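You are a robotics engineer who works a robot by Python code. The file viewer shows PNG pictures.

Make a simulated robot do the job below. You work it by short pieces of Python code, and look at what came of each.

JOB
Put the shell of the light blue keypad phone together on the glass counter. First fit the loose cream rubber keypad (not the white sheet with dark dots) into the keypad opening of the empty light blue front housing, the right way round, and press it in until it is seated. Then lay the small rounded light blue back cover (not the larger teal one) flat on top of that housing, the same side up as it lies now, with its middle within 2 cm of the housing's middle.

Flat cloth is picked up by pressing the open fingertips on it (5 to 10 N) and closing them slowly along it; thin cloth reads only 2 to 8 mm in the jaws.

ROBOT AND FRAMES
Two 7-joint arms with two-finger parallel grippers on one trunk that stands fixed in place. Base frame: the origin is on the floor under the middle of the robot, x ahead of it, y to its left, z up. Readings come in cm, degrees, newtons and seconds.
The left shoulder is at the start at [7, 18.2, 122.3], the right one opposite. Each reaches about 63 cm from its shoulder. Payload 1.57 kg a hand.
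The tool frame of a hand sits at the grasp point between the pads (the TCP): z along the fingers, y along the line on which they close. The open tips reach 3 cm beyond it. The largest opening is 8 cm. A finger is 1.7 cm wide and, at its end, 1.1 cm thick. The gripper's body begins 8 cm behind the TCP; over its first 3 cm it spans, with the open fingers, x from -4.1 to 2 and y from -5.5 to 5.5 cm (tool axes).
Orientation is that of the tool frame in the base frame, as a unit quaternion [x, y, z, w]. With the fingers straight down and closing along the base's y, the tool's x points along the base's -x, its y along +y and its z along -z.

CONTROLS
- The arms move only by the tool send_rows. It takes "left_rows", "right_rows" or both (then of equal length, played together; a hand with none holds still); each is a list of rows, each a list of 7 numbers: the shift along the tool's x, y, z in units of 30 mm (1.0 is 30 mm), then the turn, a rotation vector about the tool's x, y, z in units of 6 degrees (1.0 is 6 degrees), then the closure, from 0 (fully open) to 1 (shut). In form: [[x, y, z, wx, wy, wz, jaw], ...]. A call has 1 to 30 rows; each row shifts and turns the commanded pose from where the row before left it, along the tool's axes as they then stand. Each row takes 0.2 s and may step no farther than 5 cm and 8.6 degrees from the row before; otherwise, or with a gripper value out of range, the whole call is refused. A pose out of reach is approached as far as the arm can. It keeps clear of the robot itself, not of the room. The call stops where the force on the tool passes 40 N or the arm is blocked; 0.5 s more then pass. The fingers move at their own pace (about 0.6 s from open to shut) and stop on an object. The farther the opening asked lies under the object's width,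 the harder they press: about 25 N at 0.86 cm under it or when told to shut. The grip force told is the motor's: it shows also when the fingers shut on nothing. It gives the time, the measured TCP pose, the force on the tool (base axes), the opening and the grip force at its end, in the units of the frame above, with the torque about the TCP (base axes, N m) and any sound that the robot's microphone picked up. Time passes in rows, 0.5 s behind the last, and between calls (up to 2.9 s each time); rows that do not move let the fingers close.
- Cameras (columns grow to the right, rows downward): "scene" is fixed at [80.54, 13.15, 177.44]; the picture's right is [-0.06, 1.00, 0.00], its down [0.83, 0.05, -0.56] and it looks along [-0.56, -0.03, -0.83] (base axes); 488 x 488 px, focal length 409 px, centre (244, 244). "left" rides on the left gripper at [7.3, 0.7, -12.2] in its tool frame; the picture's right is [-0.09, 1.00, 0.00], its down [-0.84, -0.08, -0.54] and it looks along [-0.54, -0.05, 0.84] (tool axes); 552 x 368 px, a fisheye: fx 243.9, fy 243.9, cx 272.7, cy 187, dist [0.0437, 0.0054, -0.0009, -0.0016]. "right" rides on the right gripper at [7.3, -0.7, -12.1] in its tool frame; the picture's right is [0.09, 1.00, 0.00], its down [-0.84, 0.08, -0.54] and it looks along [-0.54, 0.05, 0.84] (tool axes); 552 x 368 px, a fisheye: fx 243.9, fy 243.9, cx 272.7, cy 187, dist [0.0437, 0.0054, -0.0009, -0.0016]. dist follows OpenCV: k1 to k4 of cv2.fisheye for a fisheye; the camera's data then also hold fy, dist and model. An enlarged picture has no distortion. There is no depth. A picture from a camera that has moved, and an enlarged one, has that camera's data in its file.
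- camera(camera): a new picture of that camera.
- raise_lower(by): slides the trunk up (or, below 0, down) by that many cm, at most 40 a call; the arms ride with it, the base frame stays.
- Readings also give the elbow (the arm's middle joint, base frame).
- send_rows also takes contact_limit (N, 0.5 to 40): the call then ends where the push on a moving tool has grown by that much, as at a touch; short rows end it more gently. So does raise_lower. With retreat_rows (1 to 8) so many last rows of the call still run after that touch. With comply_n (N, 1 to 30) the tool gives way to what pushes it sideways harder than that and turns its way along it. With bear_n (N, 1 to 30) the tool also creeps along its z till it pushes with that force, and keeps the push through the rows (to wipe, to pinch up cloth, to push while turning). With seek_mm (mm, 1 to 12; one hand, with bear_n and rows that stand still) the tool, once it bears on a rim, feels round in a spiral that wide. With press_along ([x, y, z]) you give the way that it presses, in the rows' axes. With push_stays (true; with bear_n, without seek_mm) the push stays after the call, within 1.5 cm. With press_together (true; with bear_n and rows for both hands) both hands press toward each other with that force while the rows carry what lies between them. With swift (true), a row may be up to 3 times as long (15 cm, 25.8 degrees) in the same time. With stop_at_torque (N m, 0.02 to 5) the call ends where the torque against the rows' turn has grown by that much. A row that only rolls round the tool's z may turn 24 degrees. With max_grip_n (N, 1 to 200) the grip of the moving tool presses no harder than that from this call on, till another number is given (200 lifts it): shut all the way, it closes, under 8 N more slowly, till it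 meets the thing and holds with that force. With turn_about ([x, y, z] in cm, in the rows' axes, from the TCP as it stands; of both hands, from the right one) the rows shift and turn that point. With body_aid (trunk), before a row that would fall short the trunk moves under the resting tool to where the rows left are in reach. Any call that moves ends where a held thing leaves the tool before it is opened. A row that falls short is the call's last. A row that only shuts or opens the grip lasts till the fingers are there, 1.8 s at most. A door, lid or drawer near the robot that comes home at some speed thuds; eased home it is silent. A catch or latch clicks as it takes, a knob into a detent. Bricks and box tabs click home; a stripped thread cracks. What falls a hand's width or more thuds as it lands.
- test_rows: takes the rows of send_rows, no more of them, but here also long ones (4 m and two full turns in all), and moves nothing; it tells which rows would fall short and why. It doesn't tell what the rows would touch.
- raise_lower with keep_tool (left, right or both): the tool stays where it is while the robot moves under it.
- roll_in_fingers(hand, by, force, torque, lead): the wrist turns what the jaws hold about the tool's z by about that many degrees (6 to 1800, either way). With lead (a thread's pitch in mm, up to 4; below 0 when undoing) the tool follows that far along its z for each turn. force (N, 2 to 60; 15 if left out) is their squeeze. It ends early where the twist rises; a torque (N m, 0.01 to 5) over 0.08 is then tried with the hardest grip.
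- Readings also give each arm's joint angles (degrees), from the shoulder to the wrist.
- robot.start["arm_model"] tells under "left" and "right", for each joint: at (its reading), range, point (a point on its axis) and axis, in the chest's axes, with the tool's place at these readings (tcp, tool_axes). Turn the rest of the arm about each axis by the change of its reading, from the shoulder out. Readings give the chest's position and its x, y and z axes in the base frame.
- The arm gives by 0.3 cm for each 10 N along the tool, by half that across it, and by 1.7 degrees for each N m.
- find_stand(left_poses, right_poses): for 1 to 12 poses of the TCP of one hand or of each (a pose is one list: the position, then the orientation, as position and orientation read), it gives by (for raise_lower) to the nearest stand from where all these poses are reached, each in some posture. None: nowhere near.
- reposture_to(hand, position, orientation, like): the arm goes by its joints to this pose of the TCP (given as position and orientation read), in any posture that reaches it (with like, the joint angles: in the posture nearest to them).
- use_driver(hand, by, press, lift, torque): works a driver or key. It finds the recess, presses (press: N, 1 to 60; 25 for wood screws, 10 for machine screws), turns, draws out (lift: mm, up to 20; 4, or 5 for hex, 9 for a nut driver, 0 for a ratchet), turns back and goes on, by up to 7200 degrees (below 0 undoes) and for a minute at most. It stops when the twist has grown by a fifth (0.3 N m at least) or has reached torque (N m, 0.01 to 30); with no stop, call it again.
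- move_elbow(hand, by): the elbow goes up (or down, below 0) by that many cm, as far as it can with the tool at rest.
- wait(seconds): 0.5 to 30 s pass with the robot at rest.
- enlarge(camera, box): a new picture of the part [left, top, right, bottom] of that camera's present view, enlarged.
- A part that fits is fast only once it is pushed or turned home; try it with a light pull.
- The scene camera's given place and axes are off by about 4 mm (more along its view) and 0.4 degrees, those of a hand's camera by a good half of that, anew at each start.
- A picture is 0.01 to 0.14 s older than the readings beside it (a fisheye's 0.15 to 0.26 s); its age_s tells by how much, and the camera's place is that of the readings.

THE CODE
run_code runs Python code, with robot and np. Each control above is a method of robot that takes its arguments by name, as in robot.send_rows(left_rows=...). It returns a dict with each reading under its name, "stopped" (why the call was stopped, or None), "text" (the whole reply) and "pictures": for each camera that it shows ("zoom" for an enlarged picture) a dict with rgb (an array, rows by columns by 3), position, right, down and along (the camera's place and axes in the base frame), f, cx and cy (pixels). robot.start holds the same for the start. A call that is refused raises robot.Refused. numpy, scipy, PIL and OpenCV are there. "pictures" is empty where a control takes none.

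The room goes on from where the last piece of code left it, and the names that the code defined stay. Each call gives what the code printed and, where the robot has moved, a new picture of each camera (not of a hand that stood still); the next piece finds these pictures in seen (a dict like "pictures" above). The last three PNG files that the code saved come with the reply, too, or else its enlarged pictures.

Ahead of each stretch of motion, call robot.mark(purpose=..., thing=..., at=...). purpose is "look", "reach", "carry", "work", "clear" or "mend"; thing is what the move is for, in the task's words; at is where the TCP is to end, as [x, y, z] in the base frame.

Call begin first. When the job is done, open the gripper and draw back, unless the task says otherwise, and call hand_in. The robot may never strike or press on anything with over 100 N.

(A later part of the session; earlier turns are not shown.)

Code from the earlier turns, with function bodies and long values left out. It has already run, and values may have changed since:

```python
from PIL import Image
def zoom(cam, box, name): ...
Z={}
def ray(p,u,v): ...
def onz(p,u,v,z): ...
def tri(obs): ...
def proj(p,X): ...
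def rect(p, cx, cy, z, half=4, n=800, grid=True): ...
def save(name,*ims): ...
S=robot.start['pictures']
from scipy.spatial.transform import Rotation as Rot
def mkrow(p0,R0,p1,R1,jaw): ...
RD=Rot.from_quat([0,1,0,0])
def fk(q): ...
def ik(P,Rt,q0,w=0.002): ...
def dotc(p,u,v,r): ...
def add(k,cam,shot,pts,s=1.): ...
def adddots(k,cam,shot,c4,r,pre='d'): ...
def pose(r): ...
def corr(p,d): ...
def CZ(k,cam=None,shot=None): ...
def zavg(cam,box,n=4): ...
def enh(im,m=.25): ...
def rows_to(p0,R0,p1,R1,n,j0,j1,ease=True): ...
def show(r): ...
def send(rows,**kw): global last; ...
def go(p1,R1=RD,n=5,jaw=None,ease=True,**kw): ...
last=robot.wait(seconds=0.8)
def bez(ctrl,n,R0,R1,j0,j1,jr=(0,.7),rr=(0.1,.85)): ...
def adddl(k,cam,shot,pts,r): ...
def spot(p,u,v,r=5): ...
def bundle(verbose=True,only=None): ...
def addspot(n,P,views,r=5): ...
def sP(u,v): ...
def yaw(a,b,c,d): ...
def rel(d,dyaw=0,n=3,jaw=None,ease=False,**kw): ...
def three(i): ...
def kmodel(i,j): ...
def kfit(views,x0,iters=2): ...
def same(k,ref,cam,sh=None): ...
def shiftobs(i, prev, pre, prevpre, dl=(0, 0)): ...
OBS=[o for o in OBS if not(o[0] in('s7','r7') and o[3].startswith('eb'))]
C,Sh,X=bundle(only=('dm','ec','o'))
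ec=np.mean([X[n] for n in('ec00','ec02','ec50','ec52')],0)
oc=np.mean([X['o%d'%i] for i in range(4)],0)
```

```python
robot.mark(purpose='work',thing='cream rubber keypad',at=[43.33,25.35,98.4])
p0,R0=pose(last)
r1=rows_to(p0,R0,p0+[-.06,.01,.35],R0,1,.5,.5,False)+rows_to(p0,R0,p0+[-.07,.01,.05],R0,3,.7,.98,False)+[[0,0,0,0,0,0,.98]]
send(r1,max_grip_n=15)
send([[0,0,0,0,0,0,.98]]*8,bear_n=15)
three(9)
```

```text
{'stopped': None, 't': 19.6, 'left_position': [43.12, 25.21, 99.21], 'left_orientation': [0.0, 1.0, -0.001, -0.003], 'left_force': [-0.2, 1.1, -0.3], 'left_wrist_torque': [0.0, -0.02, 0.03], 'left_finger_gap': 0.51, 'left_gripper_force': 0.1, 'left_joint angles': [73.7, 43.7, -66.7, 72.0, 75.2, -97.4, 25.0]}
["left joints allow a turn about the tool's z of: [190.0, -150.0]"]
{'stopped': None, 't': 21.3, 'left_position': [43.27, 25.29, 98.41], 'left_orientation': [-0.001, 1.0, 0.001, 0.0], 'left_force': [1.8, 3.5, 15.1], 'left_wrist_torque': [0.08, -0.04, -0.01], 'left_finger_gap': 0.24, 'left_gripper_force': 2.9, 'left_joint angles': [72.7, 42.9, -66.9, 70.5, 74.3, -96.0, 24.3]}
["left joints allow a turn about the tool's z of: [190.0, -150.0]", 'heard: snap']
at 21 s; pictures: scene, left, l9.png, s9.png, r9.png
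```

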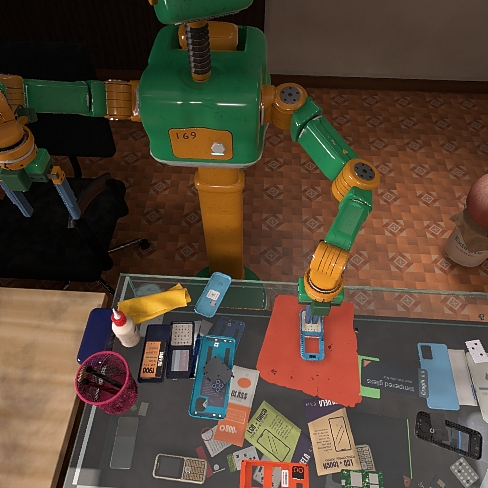

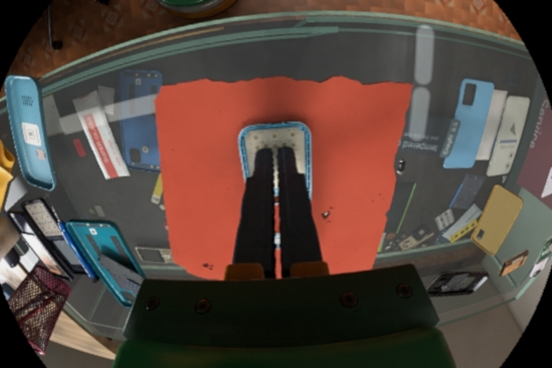

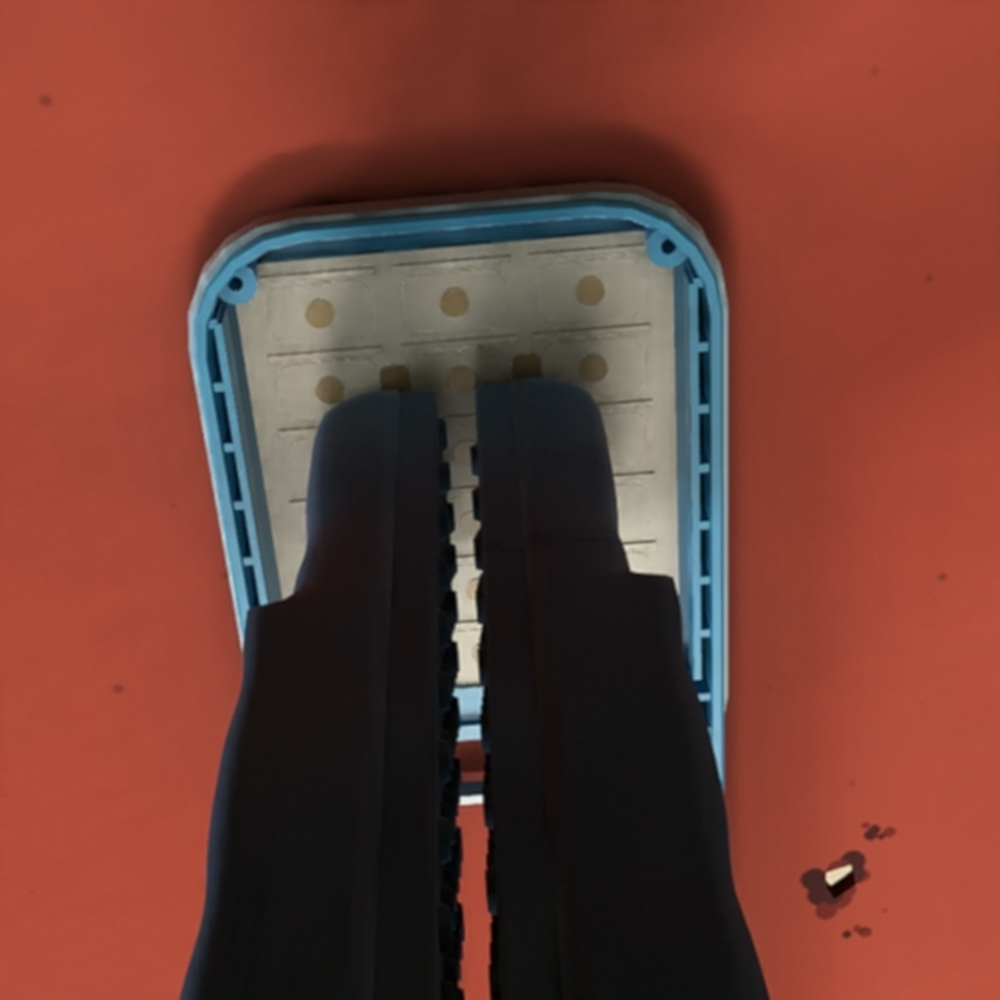

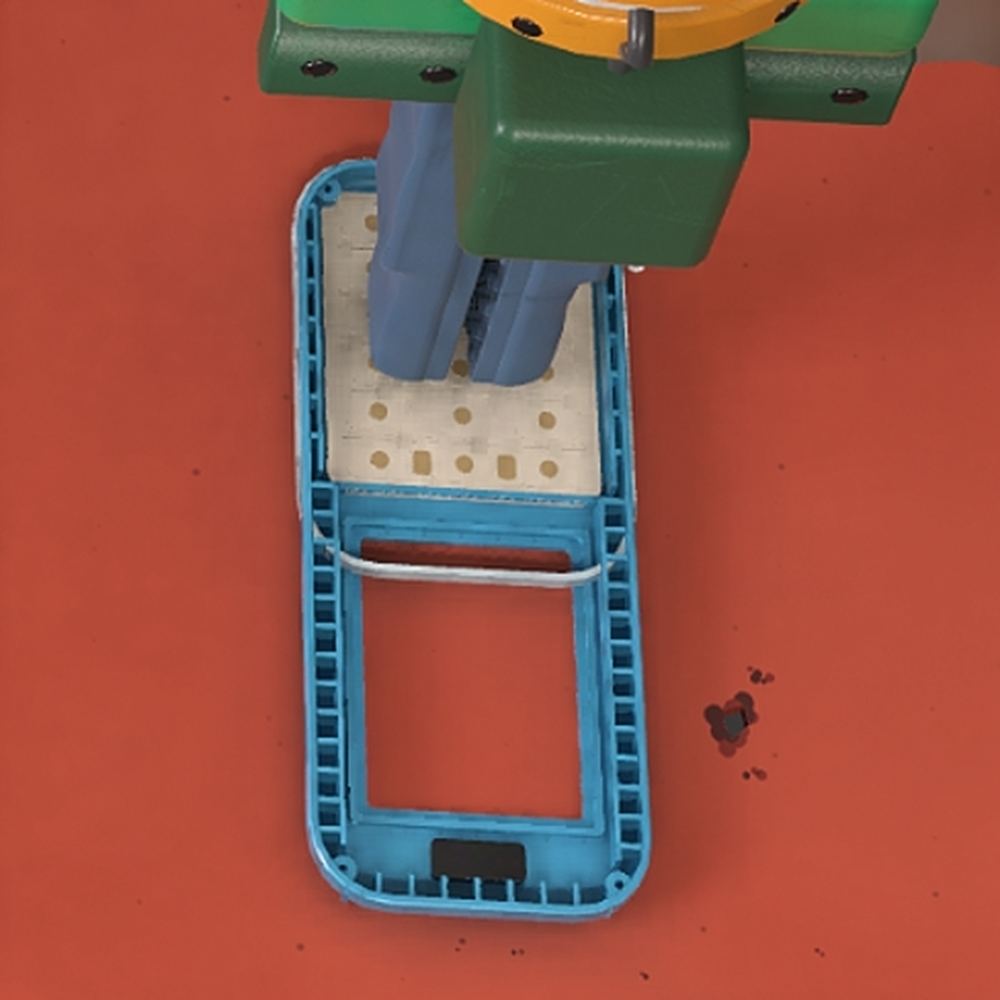

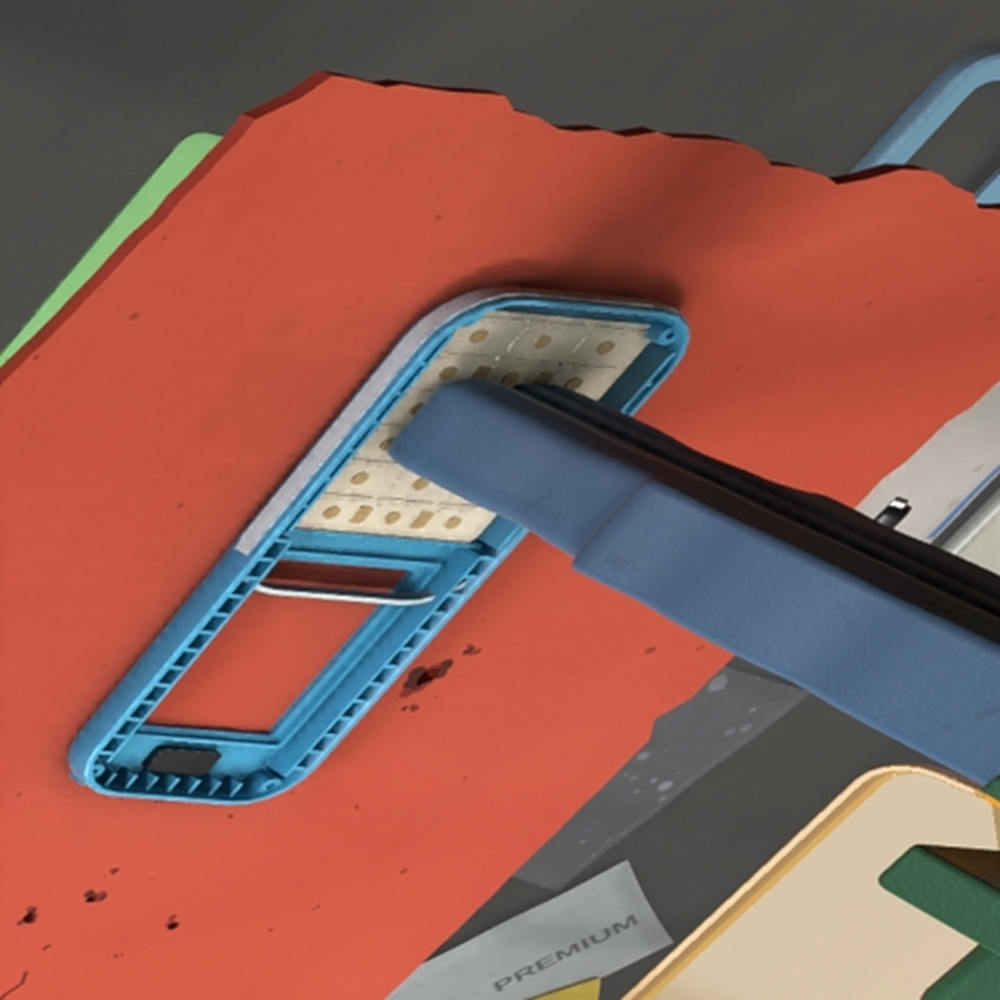

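```python
adddl('l9','left',9,dict(ed00=(319,313),ed02=(591,290)),13)
adddl('s9','scene',None,dict(ed50=(379,460),ed52=(548,469)),7)
adddl('r9','right',19,dict(ed00=(478,336),ed02=(605,347),ed50=(331,512),ed52=(453,521)),7)
addspot('dm1',None,[('l9','left',9,(45,100)),('r9','right',19,(438,217))])
addspot('dm3',None,[('r9','right',19,(180,505)),('l9','left',9,(118,688))])
addspot('dm4',None,[('l9','left',9,(929,278))]);addspot('dm2',None,[('l9','left',9,(942,577))])
C,Sh,X=bundle(only=('ed',))
Z['c']=zavg('scene',[185,266,241,322],2)
Z['rc']=zavg('right',[400,105,464,169],2)
Z['lc']=zavg('left',[0,70,125,195],2)
save('a.png',*[rect(CZ(*k),39,5,95.55,7,630) for k in [('c','scene',None),('rc','right',19),('lc','left',9)]])
save('b.png',rect(CZ('s9','scene'),46,25.4,95.77,7,840))
```

```text
{'scene': array([-0.05, -0.1 ,  0.66,  0.51, -0.  , -0.01]), 'left': array([-0.18, -0.2 ,  0.03, -0.07, -0.05, -0.06]), 'right': array([-0.04, -0.03,  0.15,  0.03, -0.08, -0.21])} {0: array([ 0.04,  0.  , -0.03,  0.02,  0.07, -0.07]), 1: array([-0.06, -0.01,  0.18, -0.01,  0.15,  0.05]), 2: array([ 0.02,  0.01, -0.19, -0.06,  0.03, -0.02]), 3: array([ 0.02,  0.03,  0.07, -0.03,  0.06, -0.01]), 5: array([-0.13, -0.01, -0.02, -0.2 , -0.39, -0.29]), 6: array([ 0.  , -0.06, -0.06,  0.11, -0.23,  0.39]), 7: array([ 0.02, -0.02, -0.03,  0.09,  0.11,  0.05]), 8: array([ 0.  , -0.07,  0.08, -0.07,  0.03, -0.04]), 9: array([-0.02,  0.01,  0.03,  0.07,  0.02, -0.07]), 15: array([-0.2 ,  0.03,  0.01, -0.21,  0.09, -0.04]), 16: array([ 0.11,  0.05,  0.03, -0.04, -0.12,  0.05]), 17: array([ 0.13,  0.04,  0.  ,  0.02, -0.17,  0.13]), 18: array([-0.02,  0.03,  0.04, -0.11, -0.02,  0.03]), 19: array([-0.01,  0.05, -0.  , -0.1 ,  0.03,  0.07])}
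ed00 [41.49 24.14 95.46] [('l9', 0.0), ('r9', 0.0)]
ed02 [41.49 26.56 95.46] [('l9', 0.0), ('r9', 0.1)]
ed50 [45.2  24.12 95.47] [('s9', 0.1), ('r9', 0.1)]
ed52 [45.2  26.54 95.47] [('s9', 0.1), ('r9', 0.1)]
at 21 s; pictures: a.png, b.png
```

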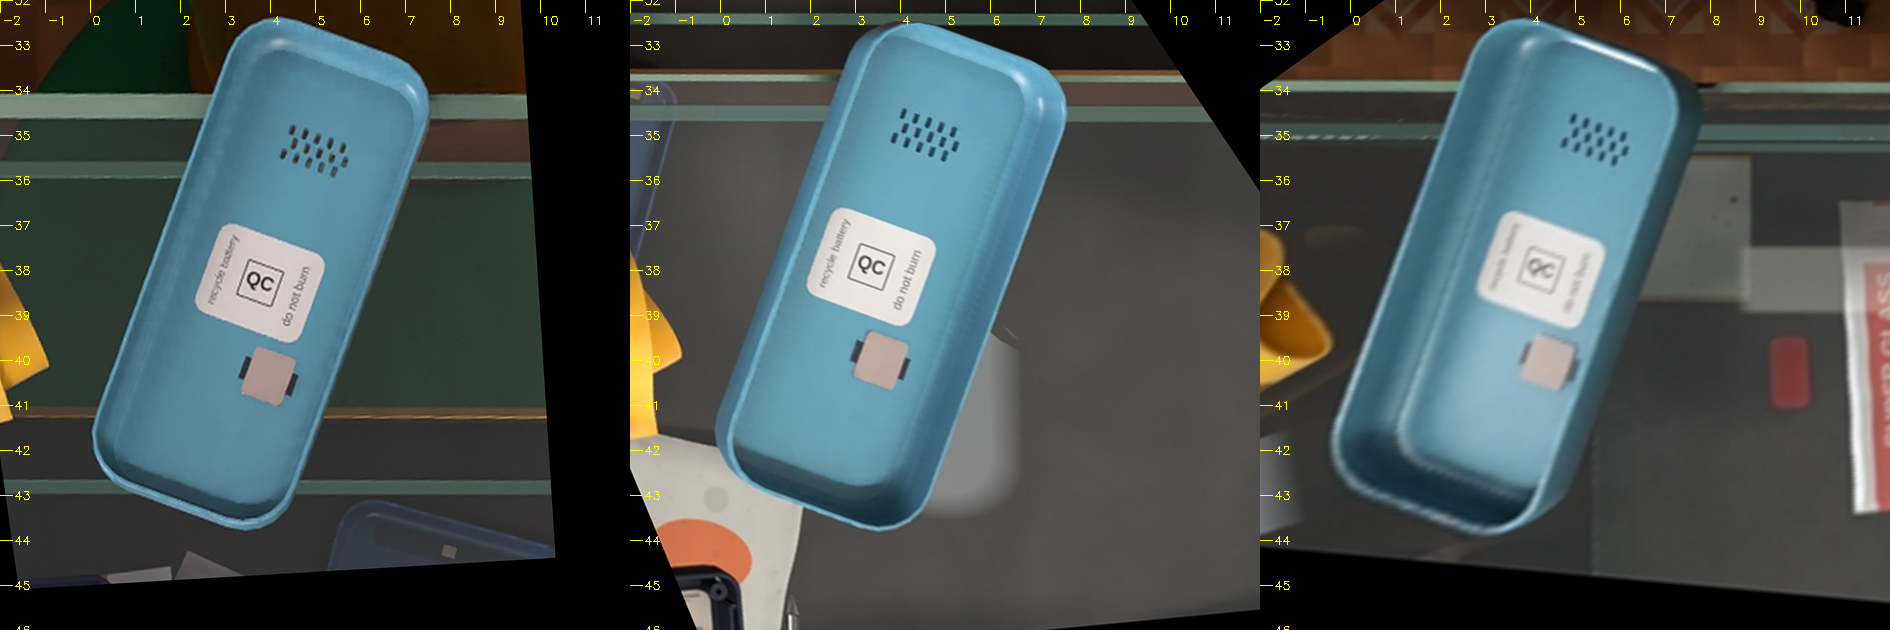

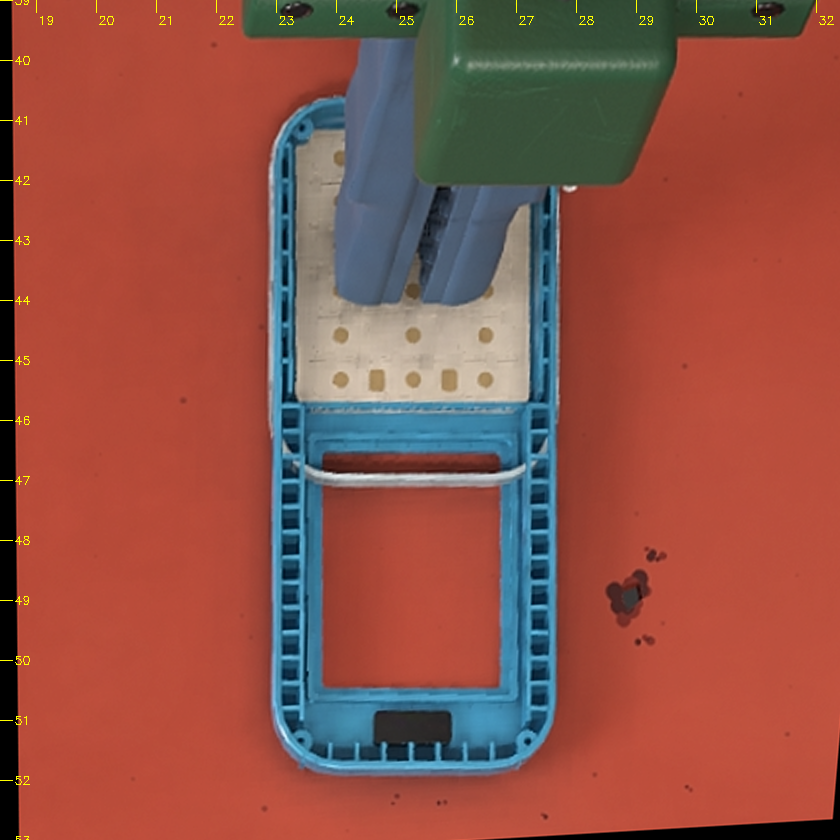

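```python
RC=Rot.from_euler('z',-19.8,degrees=True)*RD
p0,R0=pose(last);tg=np.array([38.0,3.85,98.6])
rows=bez([p0,p0+[0,0,6],tg+[0,0,7],tg],15,R0,RC,.98,.22,jr=(.2,.65),rr=(.15,.8))
extra=[mkrow(tg,RC,[44,18,102],RD,.22),mkrow([44,18,102],RD,[46.2,25.35,101],RD,.22),mkrow([46.2,25.35,101],RD,[46.2,25.35,98.8],RD,.22)]
t=robot.test_rows(left_rows=rows+extra)['text'];print(t)
if t.startswith('every'):
    robot.mark(purpose='reach',thing='small light blue back cover',at=[38.0,3.85,98.08])
    send(rows)
    Z['lc2']=zavg('left',[185,60,365,240],2);Z['sc2']=zavg('scene',[178,255,250,327],2)
    save('a.png',rect(CZ('lc2','left'),38,4,95.65,7,770),rect(CZ('sc2','scene'),38,4,95.65,7,770))
```

```text
every row is in reach
{'stopped': None, 't': 25.4, 'left_position': [37.92, 3.92, 98.17], 'left_orientation': [0.172, 0.985, -0.003, -0.002], 'left_force': [0.5, 0.1, -0.6], 'left_wrist_torque': [0.01, -0.01, 0.0], 'left_finger_gap': 6.18, 'left_gripper_force': 0.0, 'left_joint angles': [75.3, 15.3, -77.5, 85.7, 75.3, -96.9, 48.1]}
["left joints allow a turn about the tool's z of: [220.0, -130.0]"]
at 25 s; pictures: scene, left, a.png
```

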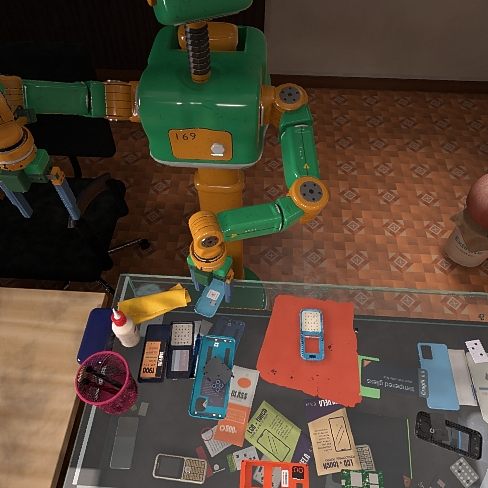

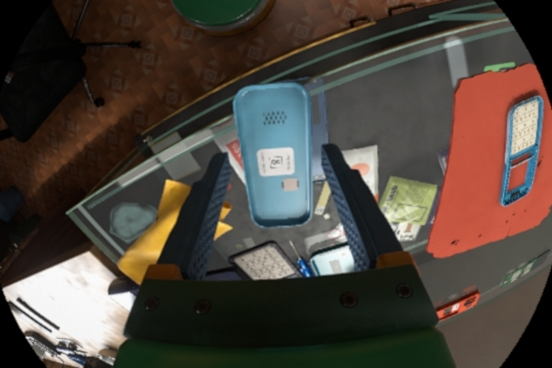

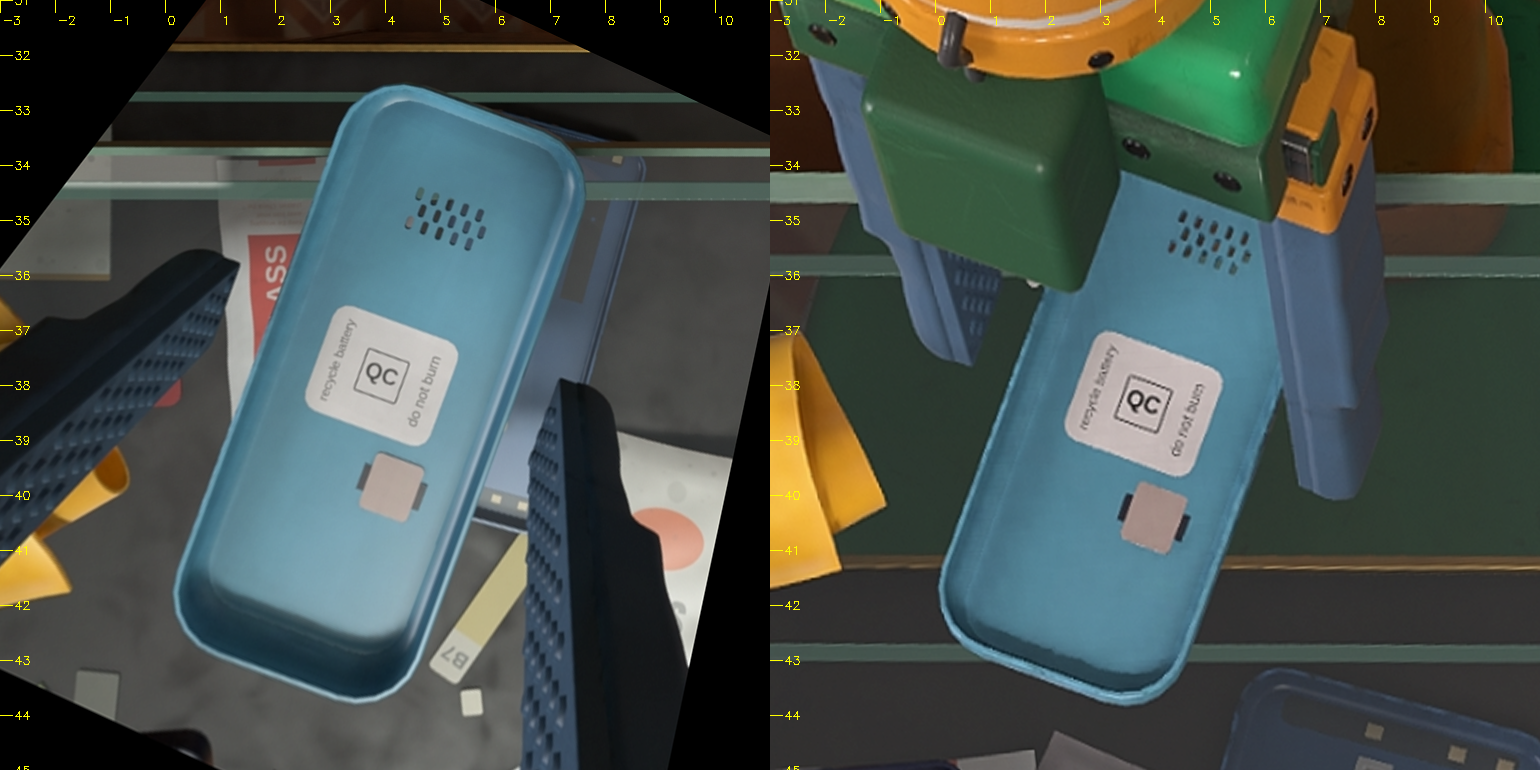

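```python
p0,R0=pose(last)
send(rows_to(p0,R0,p0+[.04,-.05,-.06],R0,1,.55,.55,False)+[[0,0,0,0,0,0,.55]]*2,max_grip_n=8)
PG=last
Z['lc3']=zavg('left',[185,60,365,240],2);Z['s10']=zavg('scene',[280,298,348,366],2)
save('a.png',rect(CZ('lc3','left'),38,4,95.65,7,770),rect(CZ('s10','scene'),46,25.4,95.47,7,770))
print([dotc(Z[k],u*.488,v*.488,7) for u,v in [(379,460),(548,469)] for k in ('s8','s9','s10')])
```

```text
{'stopped': None, 't': 27.1, 'left_position': [37.93, 3.76, 98.01], 'left_orientation': [0.17, 0.985, -0.002, -0.002], 'left_force': [0.3, 0.4, 1.0], 'left_wrist_torque': [0.03, -0.01, 0.01], 'left_finger_gap': 4.66, 'left_gripper_force': 7.3, 'left_joint angles': [75.3, 15.0, -77.6, 85.2, 75.2, -96.9, 48.0]}
["left joints allow a turn about the tool's z of: [220.0, -130.0]"]
[(np.float64(186.07207793173149), np.float64(222.50503748576173)), (np.float64(185.36349262219994), np.float64(224.31327527325732)), (np.float64(185.3975479405383), np.float64(223.99223235645994)), (np.float64(268.7136050668225), np.float64(227.00239928136918)), (np.float64(267.94670588193844), np.float64(228.8467539669101)), (np.float64(267.8793358588497), np.float64(228.7011320396927))]
at 27 s; pictures: scene, left, a.png
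```

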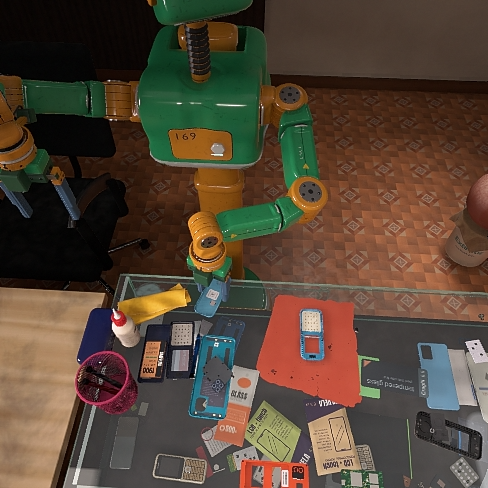

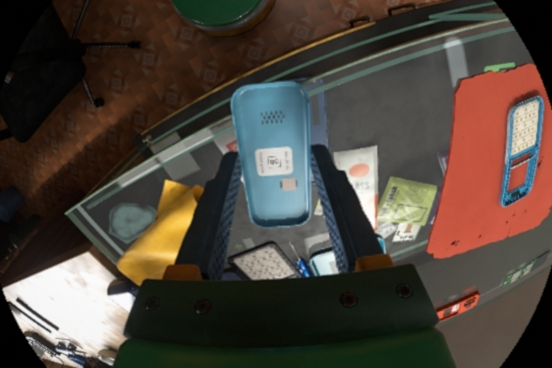

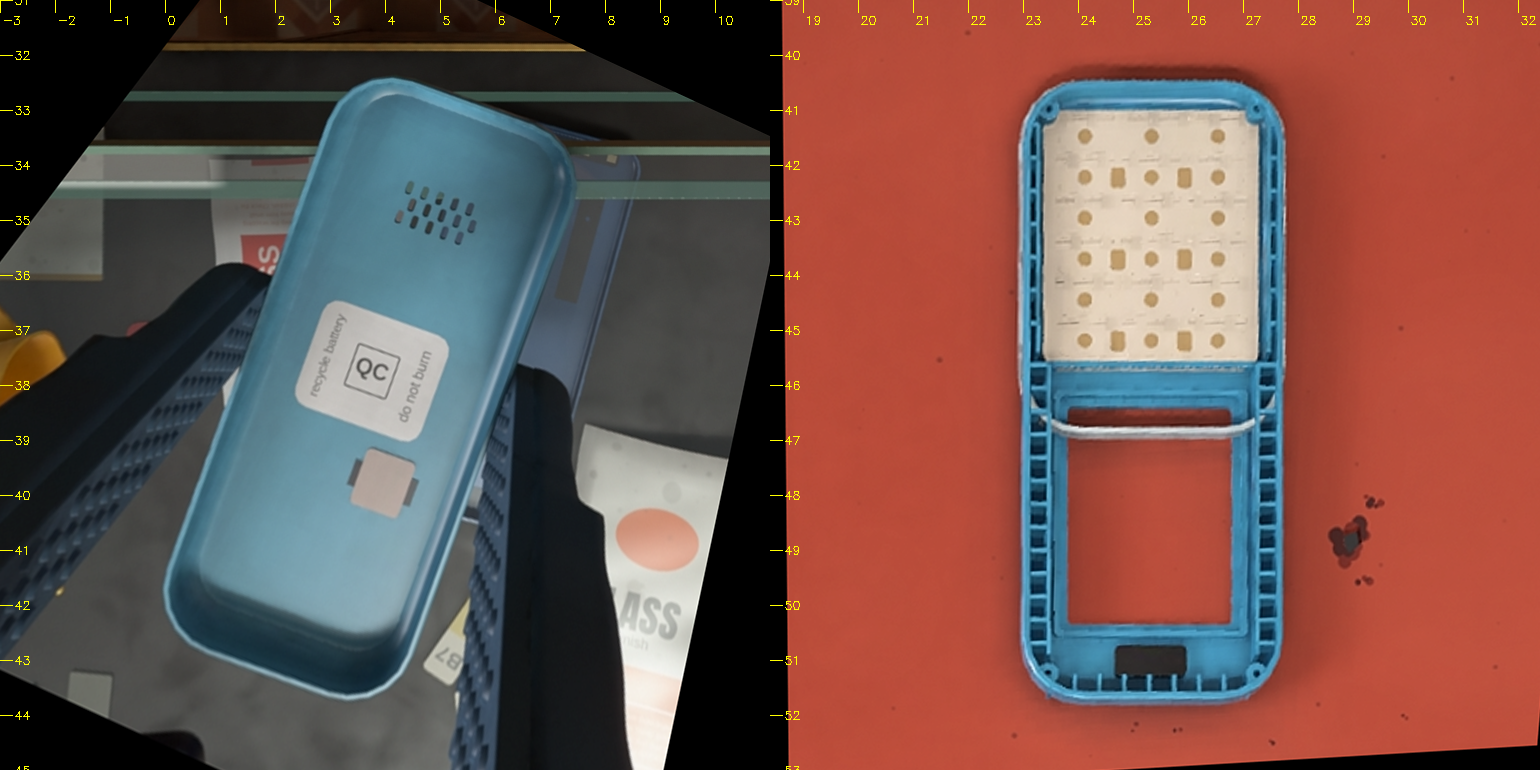

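```python
p0,R0=pose(last);tg=np.array([46.12,25.33,99.4])
rows=bez([p0,p0+[0,0,5.5],tg+[0,0,4],tg],16,R0,RD,.55,.55,rr=(.2,.8))
robot.mark(purpose='carry',thing='small light blue back cover',at=[46.12,25.33,98.8])
send(rows)
def top3(i,z):
    Z[f'l{i}']=zavg('left',[185,60,365,240],2);Z[f's{i}']=zavg('scene',[280,298,348,366],2);Z[f'r{i}']=zavg('right',[468,158,516,206],2)
    save('a.png',*[rect(CZ(*k),46.2,25.35,z,7,630) for k in [(f'l{i}','left',None),(f's{i}','scene',None),(f'r{i}','right',18)]])
    Image.fromarray(Z[f'r{i}']['rgb']).resize((1000,1000),Image.LANCZOS).save('b.png')
top3(11,95.65+last['left_position'][2]-98.01)
```

```text
{'stopped': None, 't': 31.4, 'left_position': [46.18, 25.33, 99.42], 'left_orientation': [0.002, 1.0, -0.002, 0.0], 'left_force': [-0.2, -0.1, 0.8], 'left_wrist_torque': [0.02, -0.01, -0.02], 'left_finger_gap': 4.66, 'left_gripper_force': 6.8, 'left_joint angles': [79.9, 35.1, -72.7, 53.5, 76.6, -94.1, 16.4]}
["left joints allow a turn about the tool's z of: [190.0, -160.0]"]
at 31 s; pictures: scene, left, a.png, b.png
```

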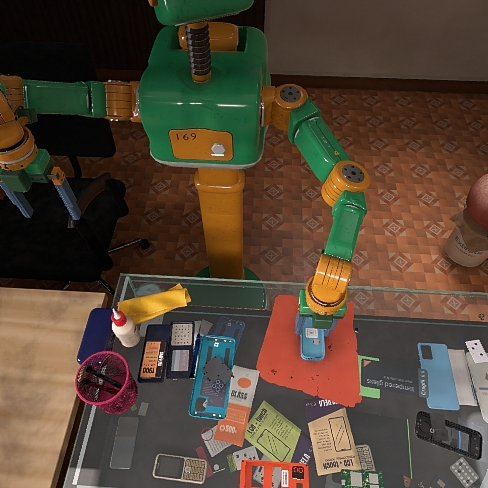

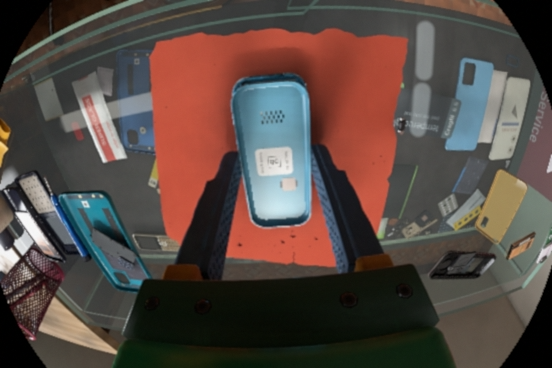

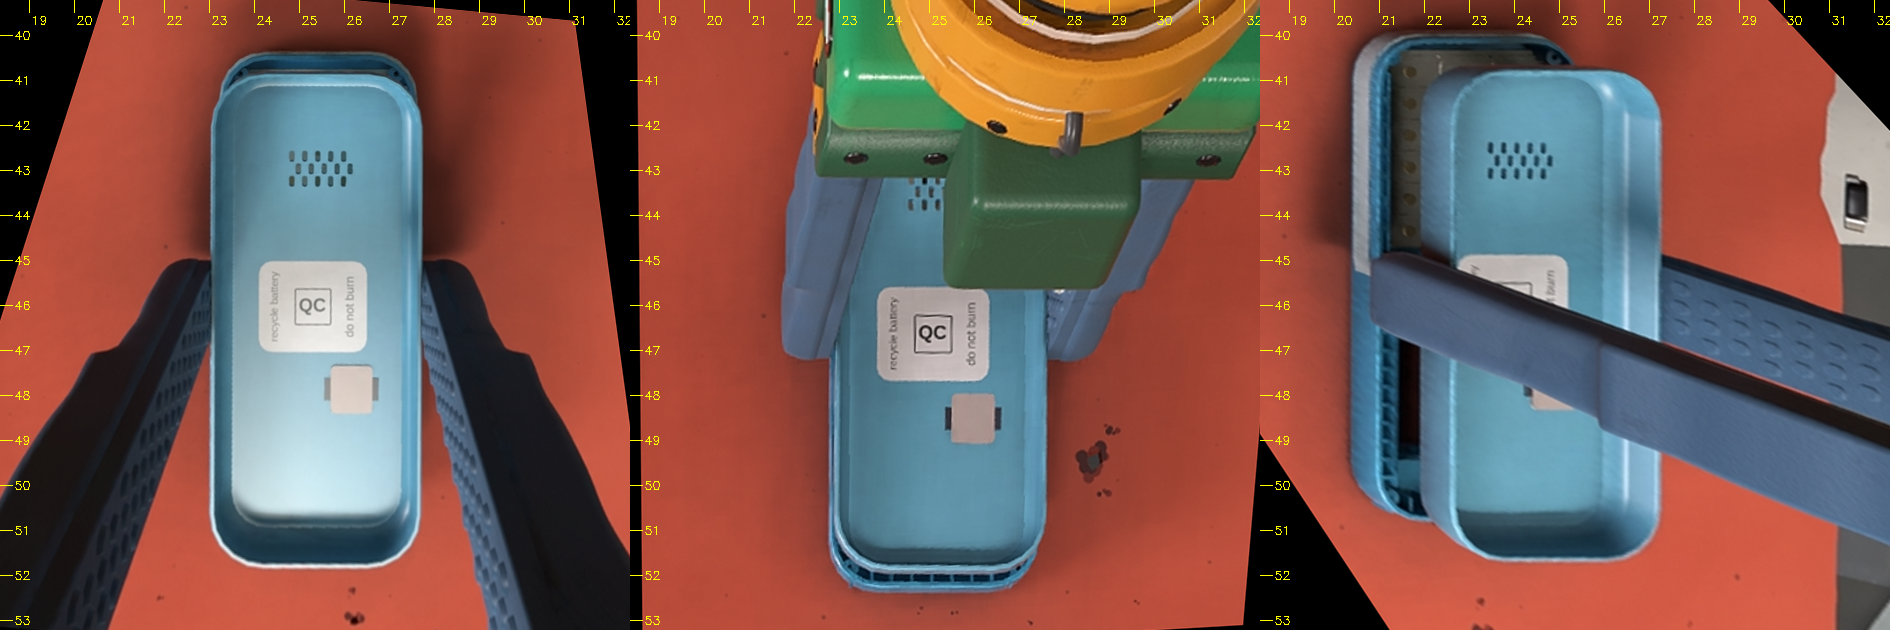

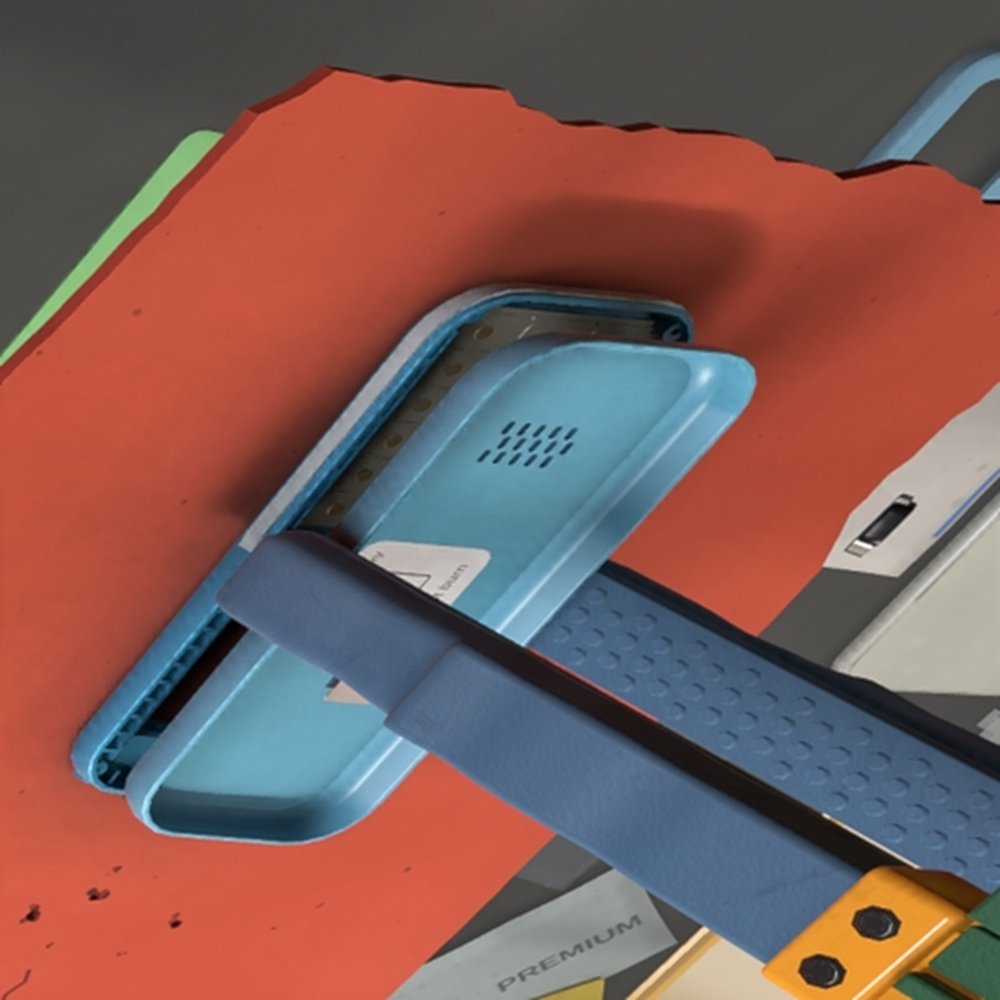

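```python
rel([-.08,0,-.9],0,n=9,contact_limit=2.5)
top3(12,95.6+last['left_position'][2]-98.01)
```

```text
{'stopped': "stopped in row 8 (left hand): the force on the tool changed by as much as was asked; the commanded pose now lies on the row's line, as far along as the tool got", 't': 33.5, 'left_position': [46.15, 25.31, 98.85], 'left_orientation': [0.002, 1.0, -0.002, 0.0], 'left_force': [0.8, -0.2, 1.5], 'left_wrist_torque': [0.01, -0.02, 0.01], 'left_finger_gap': 4.66, 'left_gripper_force': 6.4, 'left_joint angles': [79.1, 35.1, -72.6, 53.4, 76.4, -93.2, 16.3]}
["left joints allow a turn about the tool's z of: [180.0, -160.0]", "stopped in row 8 (left hand): the force on the tool changed by as much as was asked; the commanded pose now lies on the row's line, as far along as the tool got"]
at 33 s; pictures: scene, left, a.png, b.png
```

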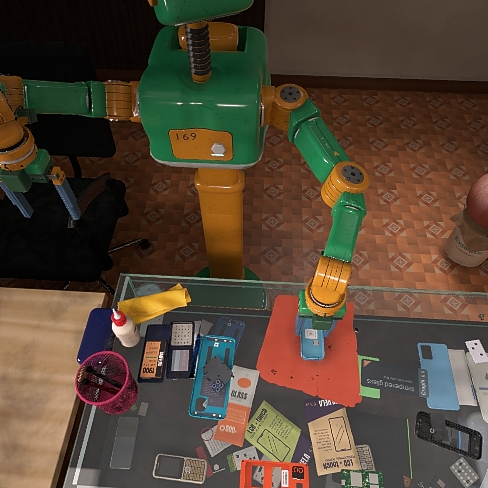

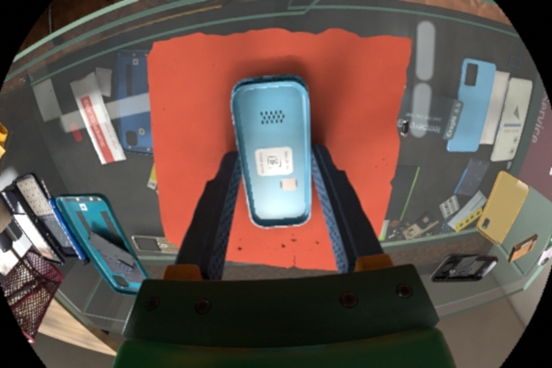

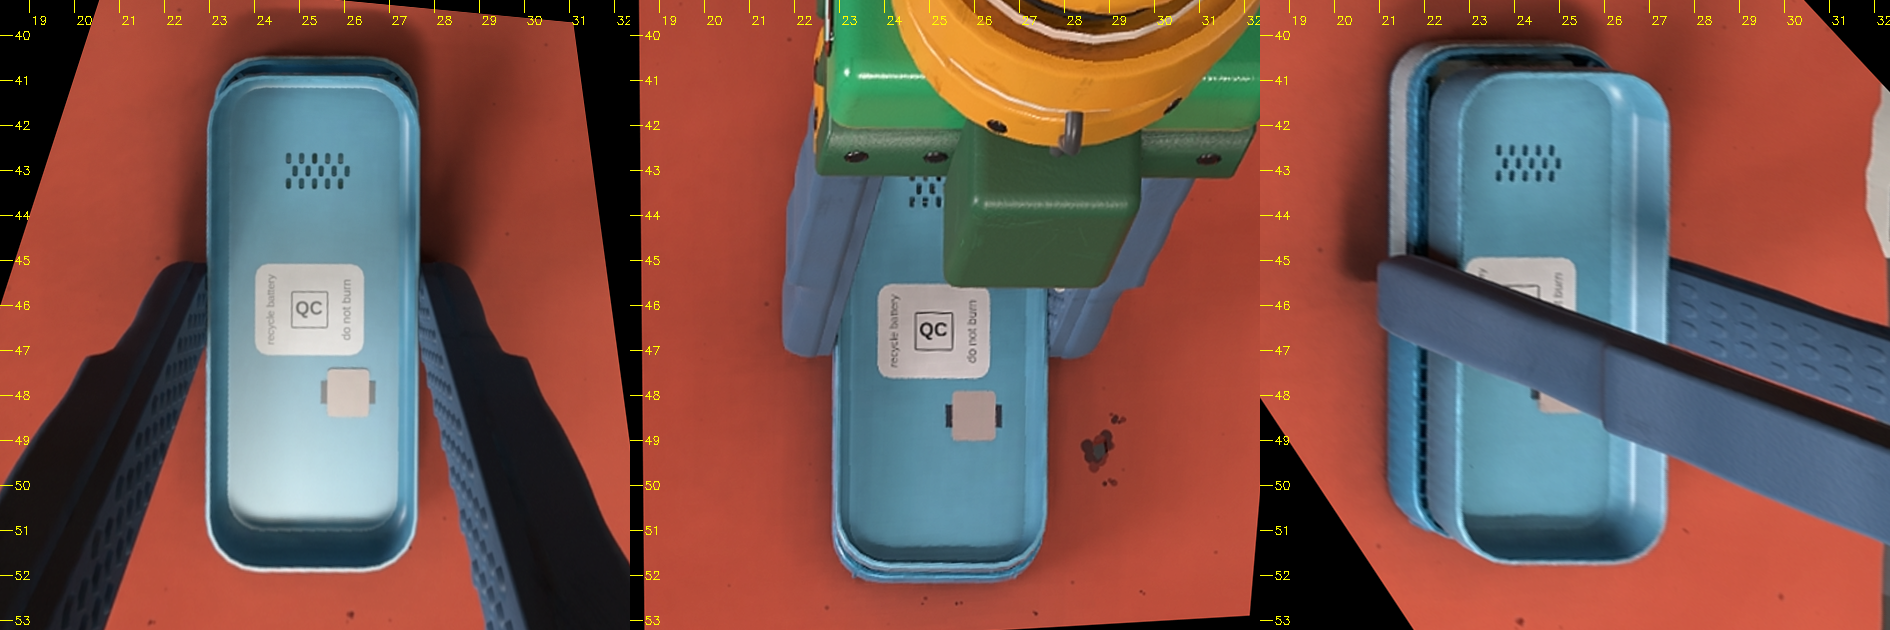

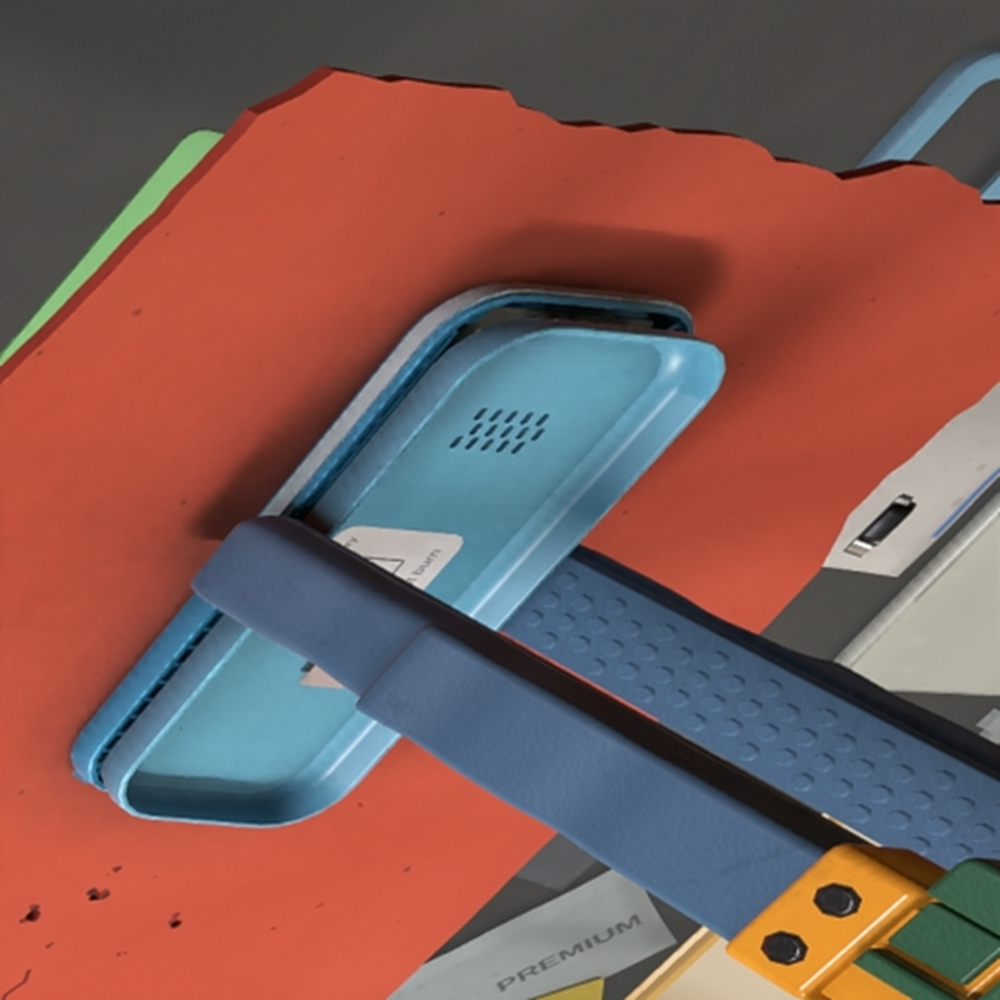

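```python
p0,R0=pose(last);tg=np.array([40.0,27.0,109.0])
robot.mark(purpose='clear',thing='small light blue back cover',at=list(map(float,tg)))
rows=[[0,0,0,0,0,0,.33],[0,0,0,0,0,0,.22],[0,0,0,0,0,0,.15]]+bez([p0,p0+[0,0,6],tg],9,R0,RD,.15,0,jr=(0,.4))
send(rows)
Z['lE']=zavg('left',[195,100,315,220],2);Z['sE']=zavg('scene',[280,298,348,366],2);Z['rE']=zavg('right',[468,158,516,206],2)
save('a.png',*[rect(CZ(*k),46.2,25.35,96.35,7,630) for k in [('lE','left',None),('sE','scene',None),('rE','right',18)]])
Image.fromarray(Z['rE']['rgb']).resize((1000,1000),Image.LANCZOS).save('b.png')
now=robot.camera(camera='scene')['pictures']['scene']['rgb']
Image.fromarray(np.vstack([S['scene']['rgb'][260:],now[260:]])).resize((976,912),Image.LANCZOS).save('c.png')
```

```text
{'stopped': None, 't': 36.6, 'left_position': [39.93, 27.14, 109.06], 'left_orientation': [0.002, 1.0, -0.001, 0.001], 'left_force': [0.9, 0.4, 0.1], 'left_wrist_torque': [0.01, -0.01, -0.01], 'left_finger_gap': 7.75, 'left_gripper_force': 0.1, 'left_joint angles': [94.0, 53.2, -75.5, 81.8, 89.9, -107.6, 28.8]}
["left joints allow a turn about the tool's z of: [200.0, -140.0]"]
at 37 s; pictures: scene, left, a.png, b.png, c.png
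```

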